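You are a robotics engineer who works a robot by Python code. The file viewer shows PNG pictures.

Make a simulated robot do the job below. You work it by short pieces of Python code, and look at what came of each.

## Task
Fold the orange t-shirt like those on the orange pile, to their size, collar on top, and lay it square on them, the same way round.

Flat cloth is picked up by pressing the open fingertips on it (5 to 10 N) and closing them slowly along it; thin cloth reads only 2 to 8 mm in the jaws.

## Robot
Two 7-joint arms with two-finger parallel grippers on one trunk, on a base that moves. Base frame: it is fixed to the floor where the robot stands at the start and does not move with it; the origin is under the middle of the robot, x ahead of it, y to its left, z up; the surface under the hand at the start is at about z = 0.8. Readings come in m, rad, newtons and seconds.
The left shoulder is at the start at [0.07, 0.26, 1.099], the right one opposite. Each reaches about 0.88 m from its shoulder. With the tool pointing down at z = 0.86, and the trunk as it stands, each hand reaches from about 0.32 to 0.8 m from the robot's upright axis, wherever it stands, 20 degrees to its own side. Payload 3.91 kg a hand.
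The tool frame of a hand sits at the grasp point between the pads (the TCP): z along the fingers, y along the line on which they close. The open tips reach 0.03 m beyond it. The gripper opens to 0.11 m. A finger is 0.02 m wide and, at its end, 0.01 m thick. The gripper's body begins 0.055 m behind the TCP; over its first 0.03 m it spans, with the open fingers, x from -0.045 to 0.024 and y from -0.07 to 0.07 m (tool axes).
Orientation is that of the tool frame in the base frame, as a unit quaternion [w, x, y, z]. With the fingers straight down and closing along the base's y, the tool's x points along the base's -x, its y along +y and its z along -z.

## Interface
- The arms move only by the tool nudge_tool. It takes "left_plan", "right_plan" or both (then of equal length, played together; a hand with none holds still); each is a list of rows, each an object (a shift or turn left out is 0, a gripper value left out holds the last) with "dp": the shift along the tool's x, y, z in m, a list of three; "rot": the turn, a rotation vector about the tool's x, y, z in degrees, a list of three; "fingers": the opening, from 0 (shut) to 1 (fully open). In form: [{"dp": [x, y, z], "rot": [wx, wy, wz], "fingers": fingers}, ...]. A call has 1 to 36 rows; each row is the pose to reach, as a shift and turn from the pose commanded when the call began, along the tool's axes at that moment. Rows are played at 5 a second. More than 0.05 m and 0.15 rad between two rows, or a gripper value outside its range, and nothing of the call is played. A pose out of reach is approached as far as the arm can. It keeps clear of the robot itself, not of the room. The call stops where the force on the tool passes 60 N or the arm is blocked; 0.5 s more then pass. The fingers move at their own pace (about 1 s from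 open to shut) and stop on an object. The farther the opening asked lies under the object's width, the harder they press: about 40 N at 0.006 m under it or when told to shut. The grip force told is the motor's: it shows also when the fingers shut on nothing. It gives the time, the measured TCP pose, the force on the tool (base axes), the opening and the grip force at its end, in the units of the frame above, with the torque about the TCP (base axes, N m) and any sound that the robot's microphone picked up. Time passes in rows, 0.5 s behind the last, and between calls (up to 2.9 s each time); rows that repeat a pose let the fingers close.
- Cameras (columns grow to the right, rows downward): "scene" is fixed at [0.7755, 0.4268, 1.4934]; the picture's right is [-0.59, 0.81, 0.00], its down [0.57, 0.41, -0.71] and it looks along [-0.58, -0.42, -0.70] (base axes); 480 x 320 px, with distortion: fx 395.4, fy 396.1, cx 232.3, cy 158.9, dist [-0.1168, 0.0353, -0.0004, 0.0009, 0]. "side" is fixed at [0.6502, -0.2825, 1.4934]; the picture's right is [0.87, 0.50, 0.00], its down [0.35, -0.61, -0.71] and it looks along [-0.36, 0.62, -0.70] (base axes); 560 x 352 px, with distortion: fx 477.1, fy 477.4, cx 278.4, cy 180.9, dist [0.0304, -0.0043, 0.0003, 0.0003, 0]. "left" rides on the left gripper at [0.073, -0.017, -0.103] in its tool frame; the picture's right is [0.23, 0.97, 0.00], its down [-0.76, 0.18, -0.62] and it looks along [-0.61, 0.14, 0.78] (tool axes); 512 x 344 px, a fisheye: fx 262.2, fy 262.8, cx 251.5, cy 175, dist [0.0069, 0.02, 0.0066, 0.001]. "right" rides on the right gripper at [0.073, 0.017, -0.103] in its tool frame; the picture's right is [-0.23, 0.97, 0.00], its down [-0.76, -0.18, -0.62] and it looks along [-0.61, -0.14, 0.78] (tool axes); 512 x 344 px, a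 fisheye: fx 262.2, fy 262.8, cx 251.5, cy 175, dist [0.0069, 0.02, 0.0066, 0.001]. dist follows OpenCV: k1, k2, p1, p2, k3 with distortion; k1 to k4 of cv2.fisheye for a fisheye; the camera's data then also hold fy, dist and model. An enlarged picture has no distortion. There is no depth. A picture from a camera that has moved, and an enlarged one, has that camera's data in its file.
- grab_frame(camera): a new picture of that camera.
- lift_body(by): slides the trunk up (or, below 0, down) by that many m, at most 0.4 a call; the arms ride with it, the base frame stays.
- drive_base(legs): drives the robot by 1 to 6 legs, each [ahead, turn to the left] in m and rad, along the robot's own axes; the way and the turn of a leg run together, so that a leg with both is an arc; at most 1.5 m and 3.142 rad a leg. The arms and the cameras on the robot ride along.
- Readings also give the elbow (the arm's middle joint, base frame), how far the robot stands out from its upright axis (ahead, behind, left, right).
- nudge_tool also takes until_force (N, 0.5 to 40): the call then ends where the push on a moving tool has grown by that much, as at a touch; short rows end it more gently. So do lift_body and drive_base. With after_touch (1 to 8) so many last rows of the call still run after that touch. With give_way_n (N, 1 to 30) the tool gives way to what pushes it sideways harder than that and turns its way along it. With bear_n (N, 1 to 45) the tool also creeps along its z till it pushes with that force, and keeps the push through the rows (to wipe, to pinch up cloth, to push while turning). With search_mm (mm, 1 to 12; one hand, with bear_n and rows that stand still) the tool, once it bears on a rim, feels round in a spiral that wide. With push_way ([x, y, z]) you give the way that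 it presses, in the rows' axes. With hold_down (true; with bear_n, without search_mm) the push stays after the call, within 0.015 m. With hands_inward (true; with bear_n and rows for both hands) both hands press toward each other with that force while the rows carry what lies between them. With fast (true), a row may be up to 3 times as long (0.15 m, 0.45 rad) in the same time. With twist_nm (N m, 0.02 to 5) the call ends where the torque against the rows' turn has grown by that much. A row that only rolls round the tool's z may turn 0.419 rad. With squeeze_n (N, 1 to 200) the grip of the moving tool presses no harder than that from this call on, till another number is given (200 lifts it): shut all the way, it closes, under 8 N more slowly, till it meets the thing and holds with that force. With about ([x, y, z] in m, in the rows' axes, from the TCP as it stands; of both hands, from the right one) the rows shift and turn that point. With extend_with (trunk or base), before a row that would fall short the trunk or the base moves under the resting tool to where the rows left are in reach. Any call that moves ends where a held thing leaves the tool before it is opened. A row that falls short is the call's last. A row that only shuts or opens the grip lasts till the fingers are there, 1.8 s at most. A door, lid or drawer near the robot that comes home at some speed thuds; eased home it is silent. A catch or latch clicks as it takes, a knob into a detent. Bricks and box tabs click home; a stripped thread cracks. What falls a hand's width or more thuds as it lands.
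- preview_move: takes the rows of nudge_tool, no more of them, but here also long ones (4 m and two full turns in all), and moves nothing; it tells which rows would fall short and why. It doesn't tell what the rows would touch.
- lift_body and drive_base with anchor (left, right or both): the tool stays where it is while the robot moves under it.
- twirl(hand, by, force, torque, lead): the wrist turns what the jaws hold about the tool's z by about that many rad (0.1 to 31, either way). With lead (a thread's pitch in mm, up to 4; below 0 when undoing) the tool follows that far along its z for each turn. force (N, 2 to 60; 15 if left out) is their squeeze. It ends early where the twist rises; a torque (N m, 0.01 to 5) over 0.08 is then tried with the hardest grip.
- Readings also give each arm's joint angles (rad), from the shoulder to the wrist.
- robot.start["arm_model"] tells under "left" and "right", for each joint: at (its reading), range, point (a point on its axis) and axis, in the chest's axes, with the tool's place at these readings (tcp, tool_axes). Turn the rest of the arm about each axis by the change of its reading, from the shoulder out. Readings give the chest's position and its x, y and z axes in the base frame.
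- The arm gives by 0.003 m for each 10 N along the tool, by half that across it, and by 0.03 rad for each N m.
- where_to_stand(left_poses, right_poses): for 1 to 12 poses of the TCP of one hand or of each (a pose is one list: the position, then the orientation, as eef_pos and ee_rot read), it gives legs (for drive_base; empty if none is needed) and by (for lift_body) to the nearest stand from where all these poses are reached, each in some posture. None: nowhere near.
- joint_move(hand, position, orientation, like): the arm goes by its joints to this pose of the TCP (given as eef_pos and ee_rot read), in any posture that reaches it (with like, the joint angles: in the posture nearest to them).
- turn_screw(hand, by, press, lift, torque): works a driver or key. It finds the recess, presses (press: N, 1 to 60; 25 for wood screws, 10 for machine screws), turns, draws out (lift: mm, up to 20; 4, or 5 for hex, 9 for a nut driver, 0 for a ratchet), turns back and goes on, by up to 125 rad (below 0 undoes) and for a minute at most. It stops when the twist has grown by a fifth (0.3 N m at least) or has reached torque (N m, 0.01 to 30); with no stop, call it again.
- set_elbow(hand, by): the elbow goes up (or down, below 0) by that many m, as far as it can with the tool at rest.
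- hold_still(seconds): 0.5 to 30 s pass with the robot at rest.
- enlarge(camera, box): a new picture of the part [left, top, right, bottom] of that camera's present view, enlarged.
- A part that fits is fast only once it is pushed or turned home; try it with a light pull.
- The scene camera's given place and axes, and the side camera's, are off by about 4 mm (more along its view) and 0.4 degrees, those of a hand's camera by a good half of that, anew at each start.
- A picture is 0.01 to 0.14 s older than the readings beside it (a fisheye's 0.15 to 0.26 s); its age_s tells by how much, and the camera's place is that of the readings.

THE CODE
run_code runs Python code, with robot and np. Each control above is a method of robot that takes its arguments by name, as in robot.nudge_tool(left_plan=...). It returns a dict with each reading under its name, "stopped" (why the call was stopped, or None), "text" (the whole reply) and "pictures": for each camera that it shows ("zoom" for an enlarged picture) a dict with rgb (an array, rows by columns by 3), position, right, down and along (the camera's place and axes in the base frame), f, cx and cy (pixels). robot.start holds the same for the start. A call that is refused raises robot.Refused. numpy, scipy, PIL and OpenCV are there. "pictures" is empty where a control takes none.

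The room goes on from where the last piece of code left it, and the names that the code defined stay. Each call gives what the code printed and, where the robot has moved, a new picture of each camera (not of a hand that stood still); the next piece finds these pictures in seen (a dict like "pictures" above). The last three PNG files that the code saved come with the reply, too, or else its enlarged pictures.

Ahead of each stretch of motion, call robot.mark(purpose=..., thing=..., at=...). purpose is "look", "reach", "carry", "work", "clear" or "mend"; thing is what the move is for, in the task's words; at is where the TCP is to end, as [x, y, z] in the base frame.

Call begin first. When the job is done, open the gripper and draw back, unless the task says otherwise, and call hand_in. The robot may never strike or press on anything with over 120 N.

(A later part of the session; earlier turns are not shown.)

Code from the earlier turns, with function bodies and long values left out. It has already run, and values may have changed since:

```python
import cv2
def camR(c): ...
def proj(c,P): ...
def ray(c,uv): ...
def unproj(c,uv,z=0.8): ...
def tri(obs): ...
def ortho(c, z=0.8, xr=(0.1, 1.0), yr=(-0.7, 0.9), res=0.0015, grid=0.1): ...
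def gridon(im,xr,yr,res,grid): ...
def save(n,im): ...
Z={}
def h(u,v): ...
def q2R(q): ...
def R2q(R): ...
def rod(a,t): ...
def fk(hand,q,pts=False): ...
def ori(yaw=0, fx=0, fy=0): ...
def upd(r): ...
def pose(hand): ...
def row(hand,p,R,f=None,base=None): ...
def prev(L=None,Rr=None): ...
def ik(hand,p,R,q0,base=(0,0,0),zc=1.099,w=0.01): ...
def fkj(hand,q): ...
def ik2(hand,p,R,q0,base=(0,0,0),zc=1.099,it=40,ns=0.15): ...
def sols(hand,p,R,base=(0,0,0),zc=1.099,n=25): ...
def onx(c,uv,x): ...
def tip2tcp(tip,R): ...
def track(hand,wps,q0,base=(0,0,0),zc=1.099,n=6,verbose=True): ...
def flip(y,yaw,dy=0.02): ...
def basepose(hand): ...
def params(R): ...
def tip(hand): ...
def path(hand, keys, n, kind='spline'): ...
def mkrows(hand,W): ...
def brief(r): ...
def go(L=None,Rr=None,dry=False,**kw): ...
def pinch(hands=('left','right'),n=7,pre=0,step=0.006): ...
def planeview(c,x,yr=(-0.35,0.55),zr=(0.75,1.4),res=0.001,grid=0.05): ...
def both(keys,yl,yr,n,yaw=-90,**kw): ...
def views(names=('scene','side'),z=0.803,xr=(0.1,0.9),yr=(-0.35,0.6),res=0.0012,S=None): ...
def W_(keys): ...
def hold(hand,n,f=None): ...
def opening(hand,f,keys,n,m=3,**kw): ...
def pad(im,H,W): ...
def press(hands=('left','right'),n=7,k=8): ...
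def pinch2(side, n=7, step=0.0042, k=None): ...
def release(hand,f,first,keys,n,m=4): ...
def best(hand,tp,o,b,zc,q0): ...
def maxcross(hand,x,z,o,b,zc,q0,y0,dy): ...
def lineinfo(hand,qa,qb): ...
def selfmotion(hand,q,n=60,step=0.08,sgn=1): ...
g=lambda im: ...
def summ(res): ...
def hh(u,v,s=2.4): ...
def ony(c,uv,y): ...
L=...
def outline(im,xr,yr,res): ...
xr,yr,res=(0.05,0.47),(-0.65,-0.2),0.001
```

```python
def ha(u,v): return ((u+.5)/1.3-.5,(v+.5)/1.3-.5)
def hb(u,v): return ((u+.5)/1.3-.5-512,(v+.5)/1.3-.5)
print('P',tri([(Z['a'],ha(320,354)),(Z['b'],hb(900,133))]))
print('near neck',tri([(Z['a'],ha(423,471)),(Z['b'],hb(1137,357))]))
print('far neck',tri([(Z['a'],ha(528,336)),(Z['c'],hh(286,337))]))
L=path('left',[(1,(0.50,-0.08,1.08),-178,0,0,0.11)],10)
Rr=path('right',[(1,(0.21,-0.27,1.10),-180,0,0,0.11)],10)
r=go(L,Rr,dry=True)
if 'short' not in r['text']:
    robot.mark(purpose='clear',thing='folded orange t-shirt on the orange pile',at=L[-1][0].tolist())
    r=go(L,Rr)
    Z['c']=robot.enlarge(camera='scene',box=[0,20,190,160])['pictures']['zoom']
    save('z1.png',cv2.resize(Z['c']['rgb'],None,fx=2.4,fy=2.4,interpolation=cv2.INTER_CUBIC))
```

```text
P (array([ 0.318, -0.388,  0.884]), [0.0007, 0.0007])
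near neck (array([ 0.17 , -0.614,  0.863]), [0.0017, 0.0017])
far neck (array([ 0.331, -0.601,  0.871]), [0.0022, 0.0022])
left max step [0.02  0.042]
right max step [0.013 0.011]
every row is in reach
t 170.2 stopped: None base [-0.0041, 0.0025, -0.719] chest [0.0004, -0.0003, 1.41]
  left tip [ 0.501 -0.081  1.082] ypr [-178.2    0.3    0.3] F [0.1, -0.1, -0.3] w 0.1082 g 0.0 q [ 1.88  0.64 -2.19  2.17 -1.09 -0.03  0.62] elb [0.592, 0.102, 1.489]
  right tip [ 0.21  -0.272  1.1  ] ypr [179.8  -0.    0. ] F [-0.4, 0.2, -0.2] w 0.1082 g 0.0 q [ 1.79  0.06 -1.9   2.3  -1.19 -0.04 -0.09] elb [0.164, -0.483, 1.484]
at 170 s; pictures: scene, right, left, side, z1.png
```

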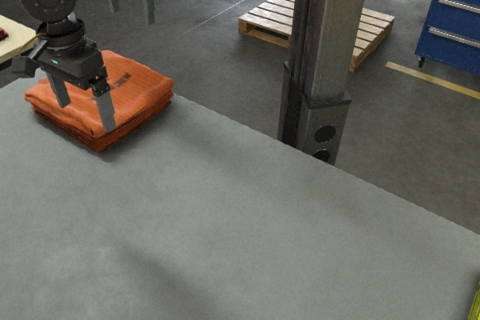

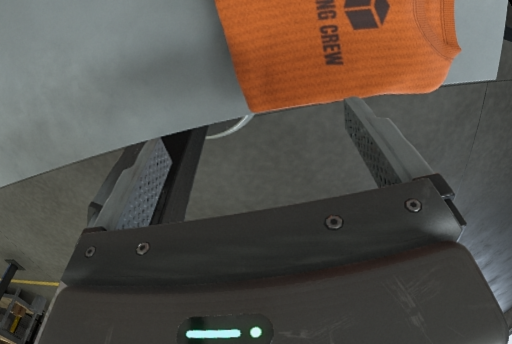

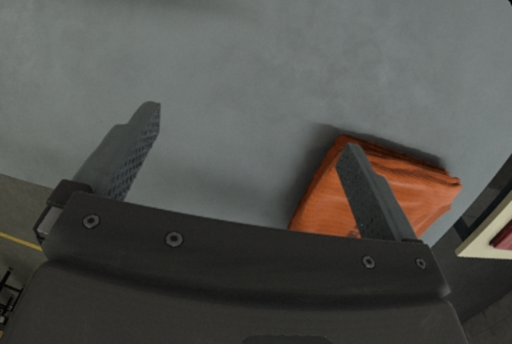

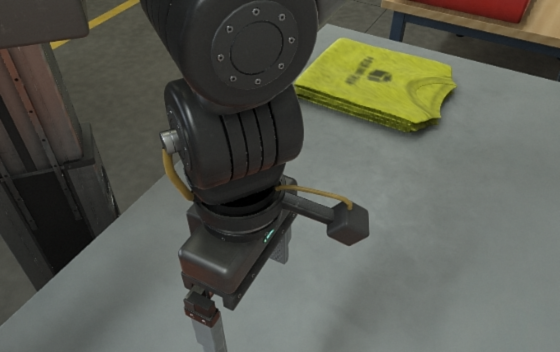

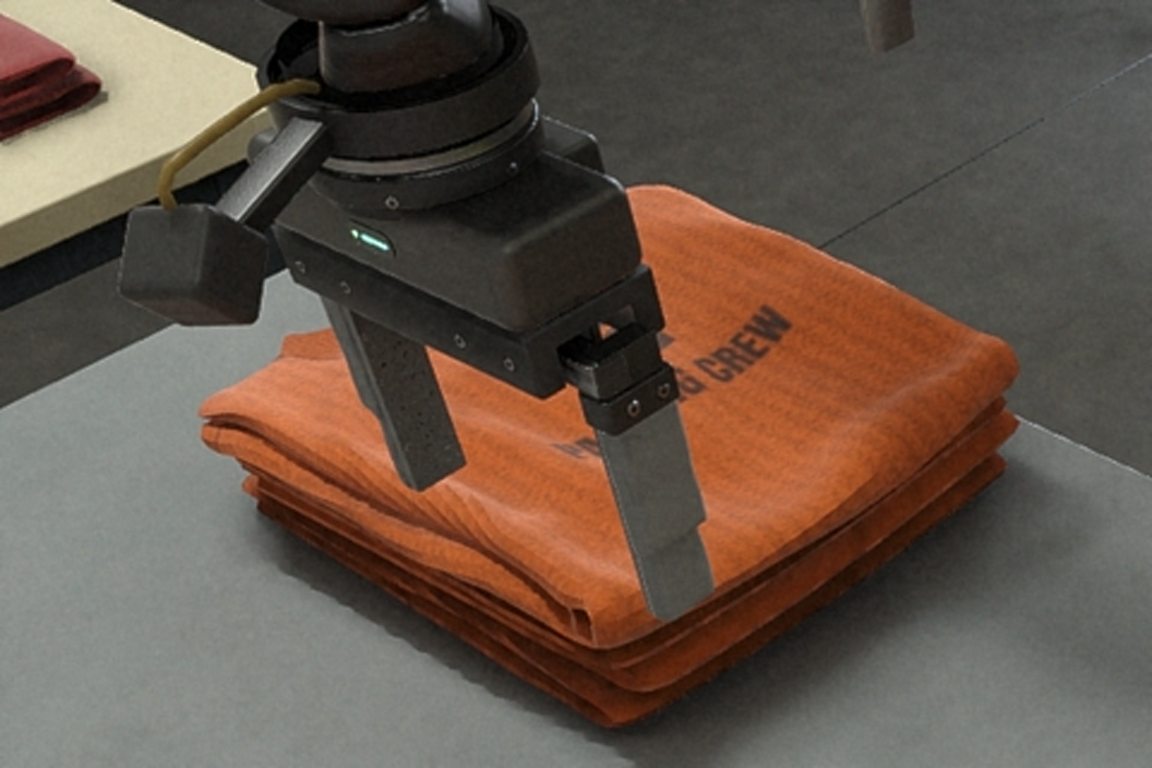

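Request:
hand_in()

```text
Handed in.
```

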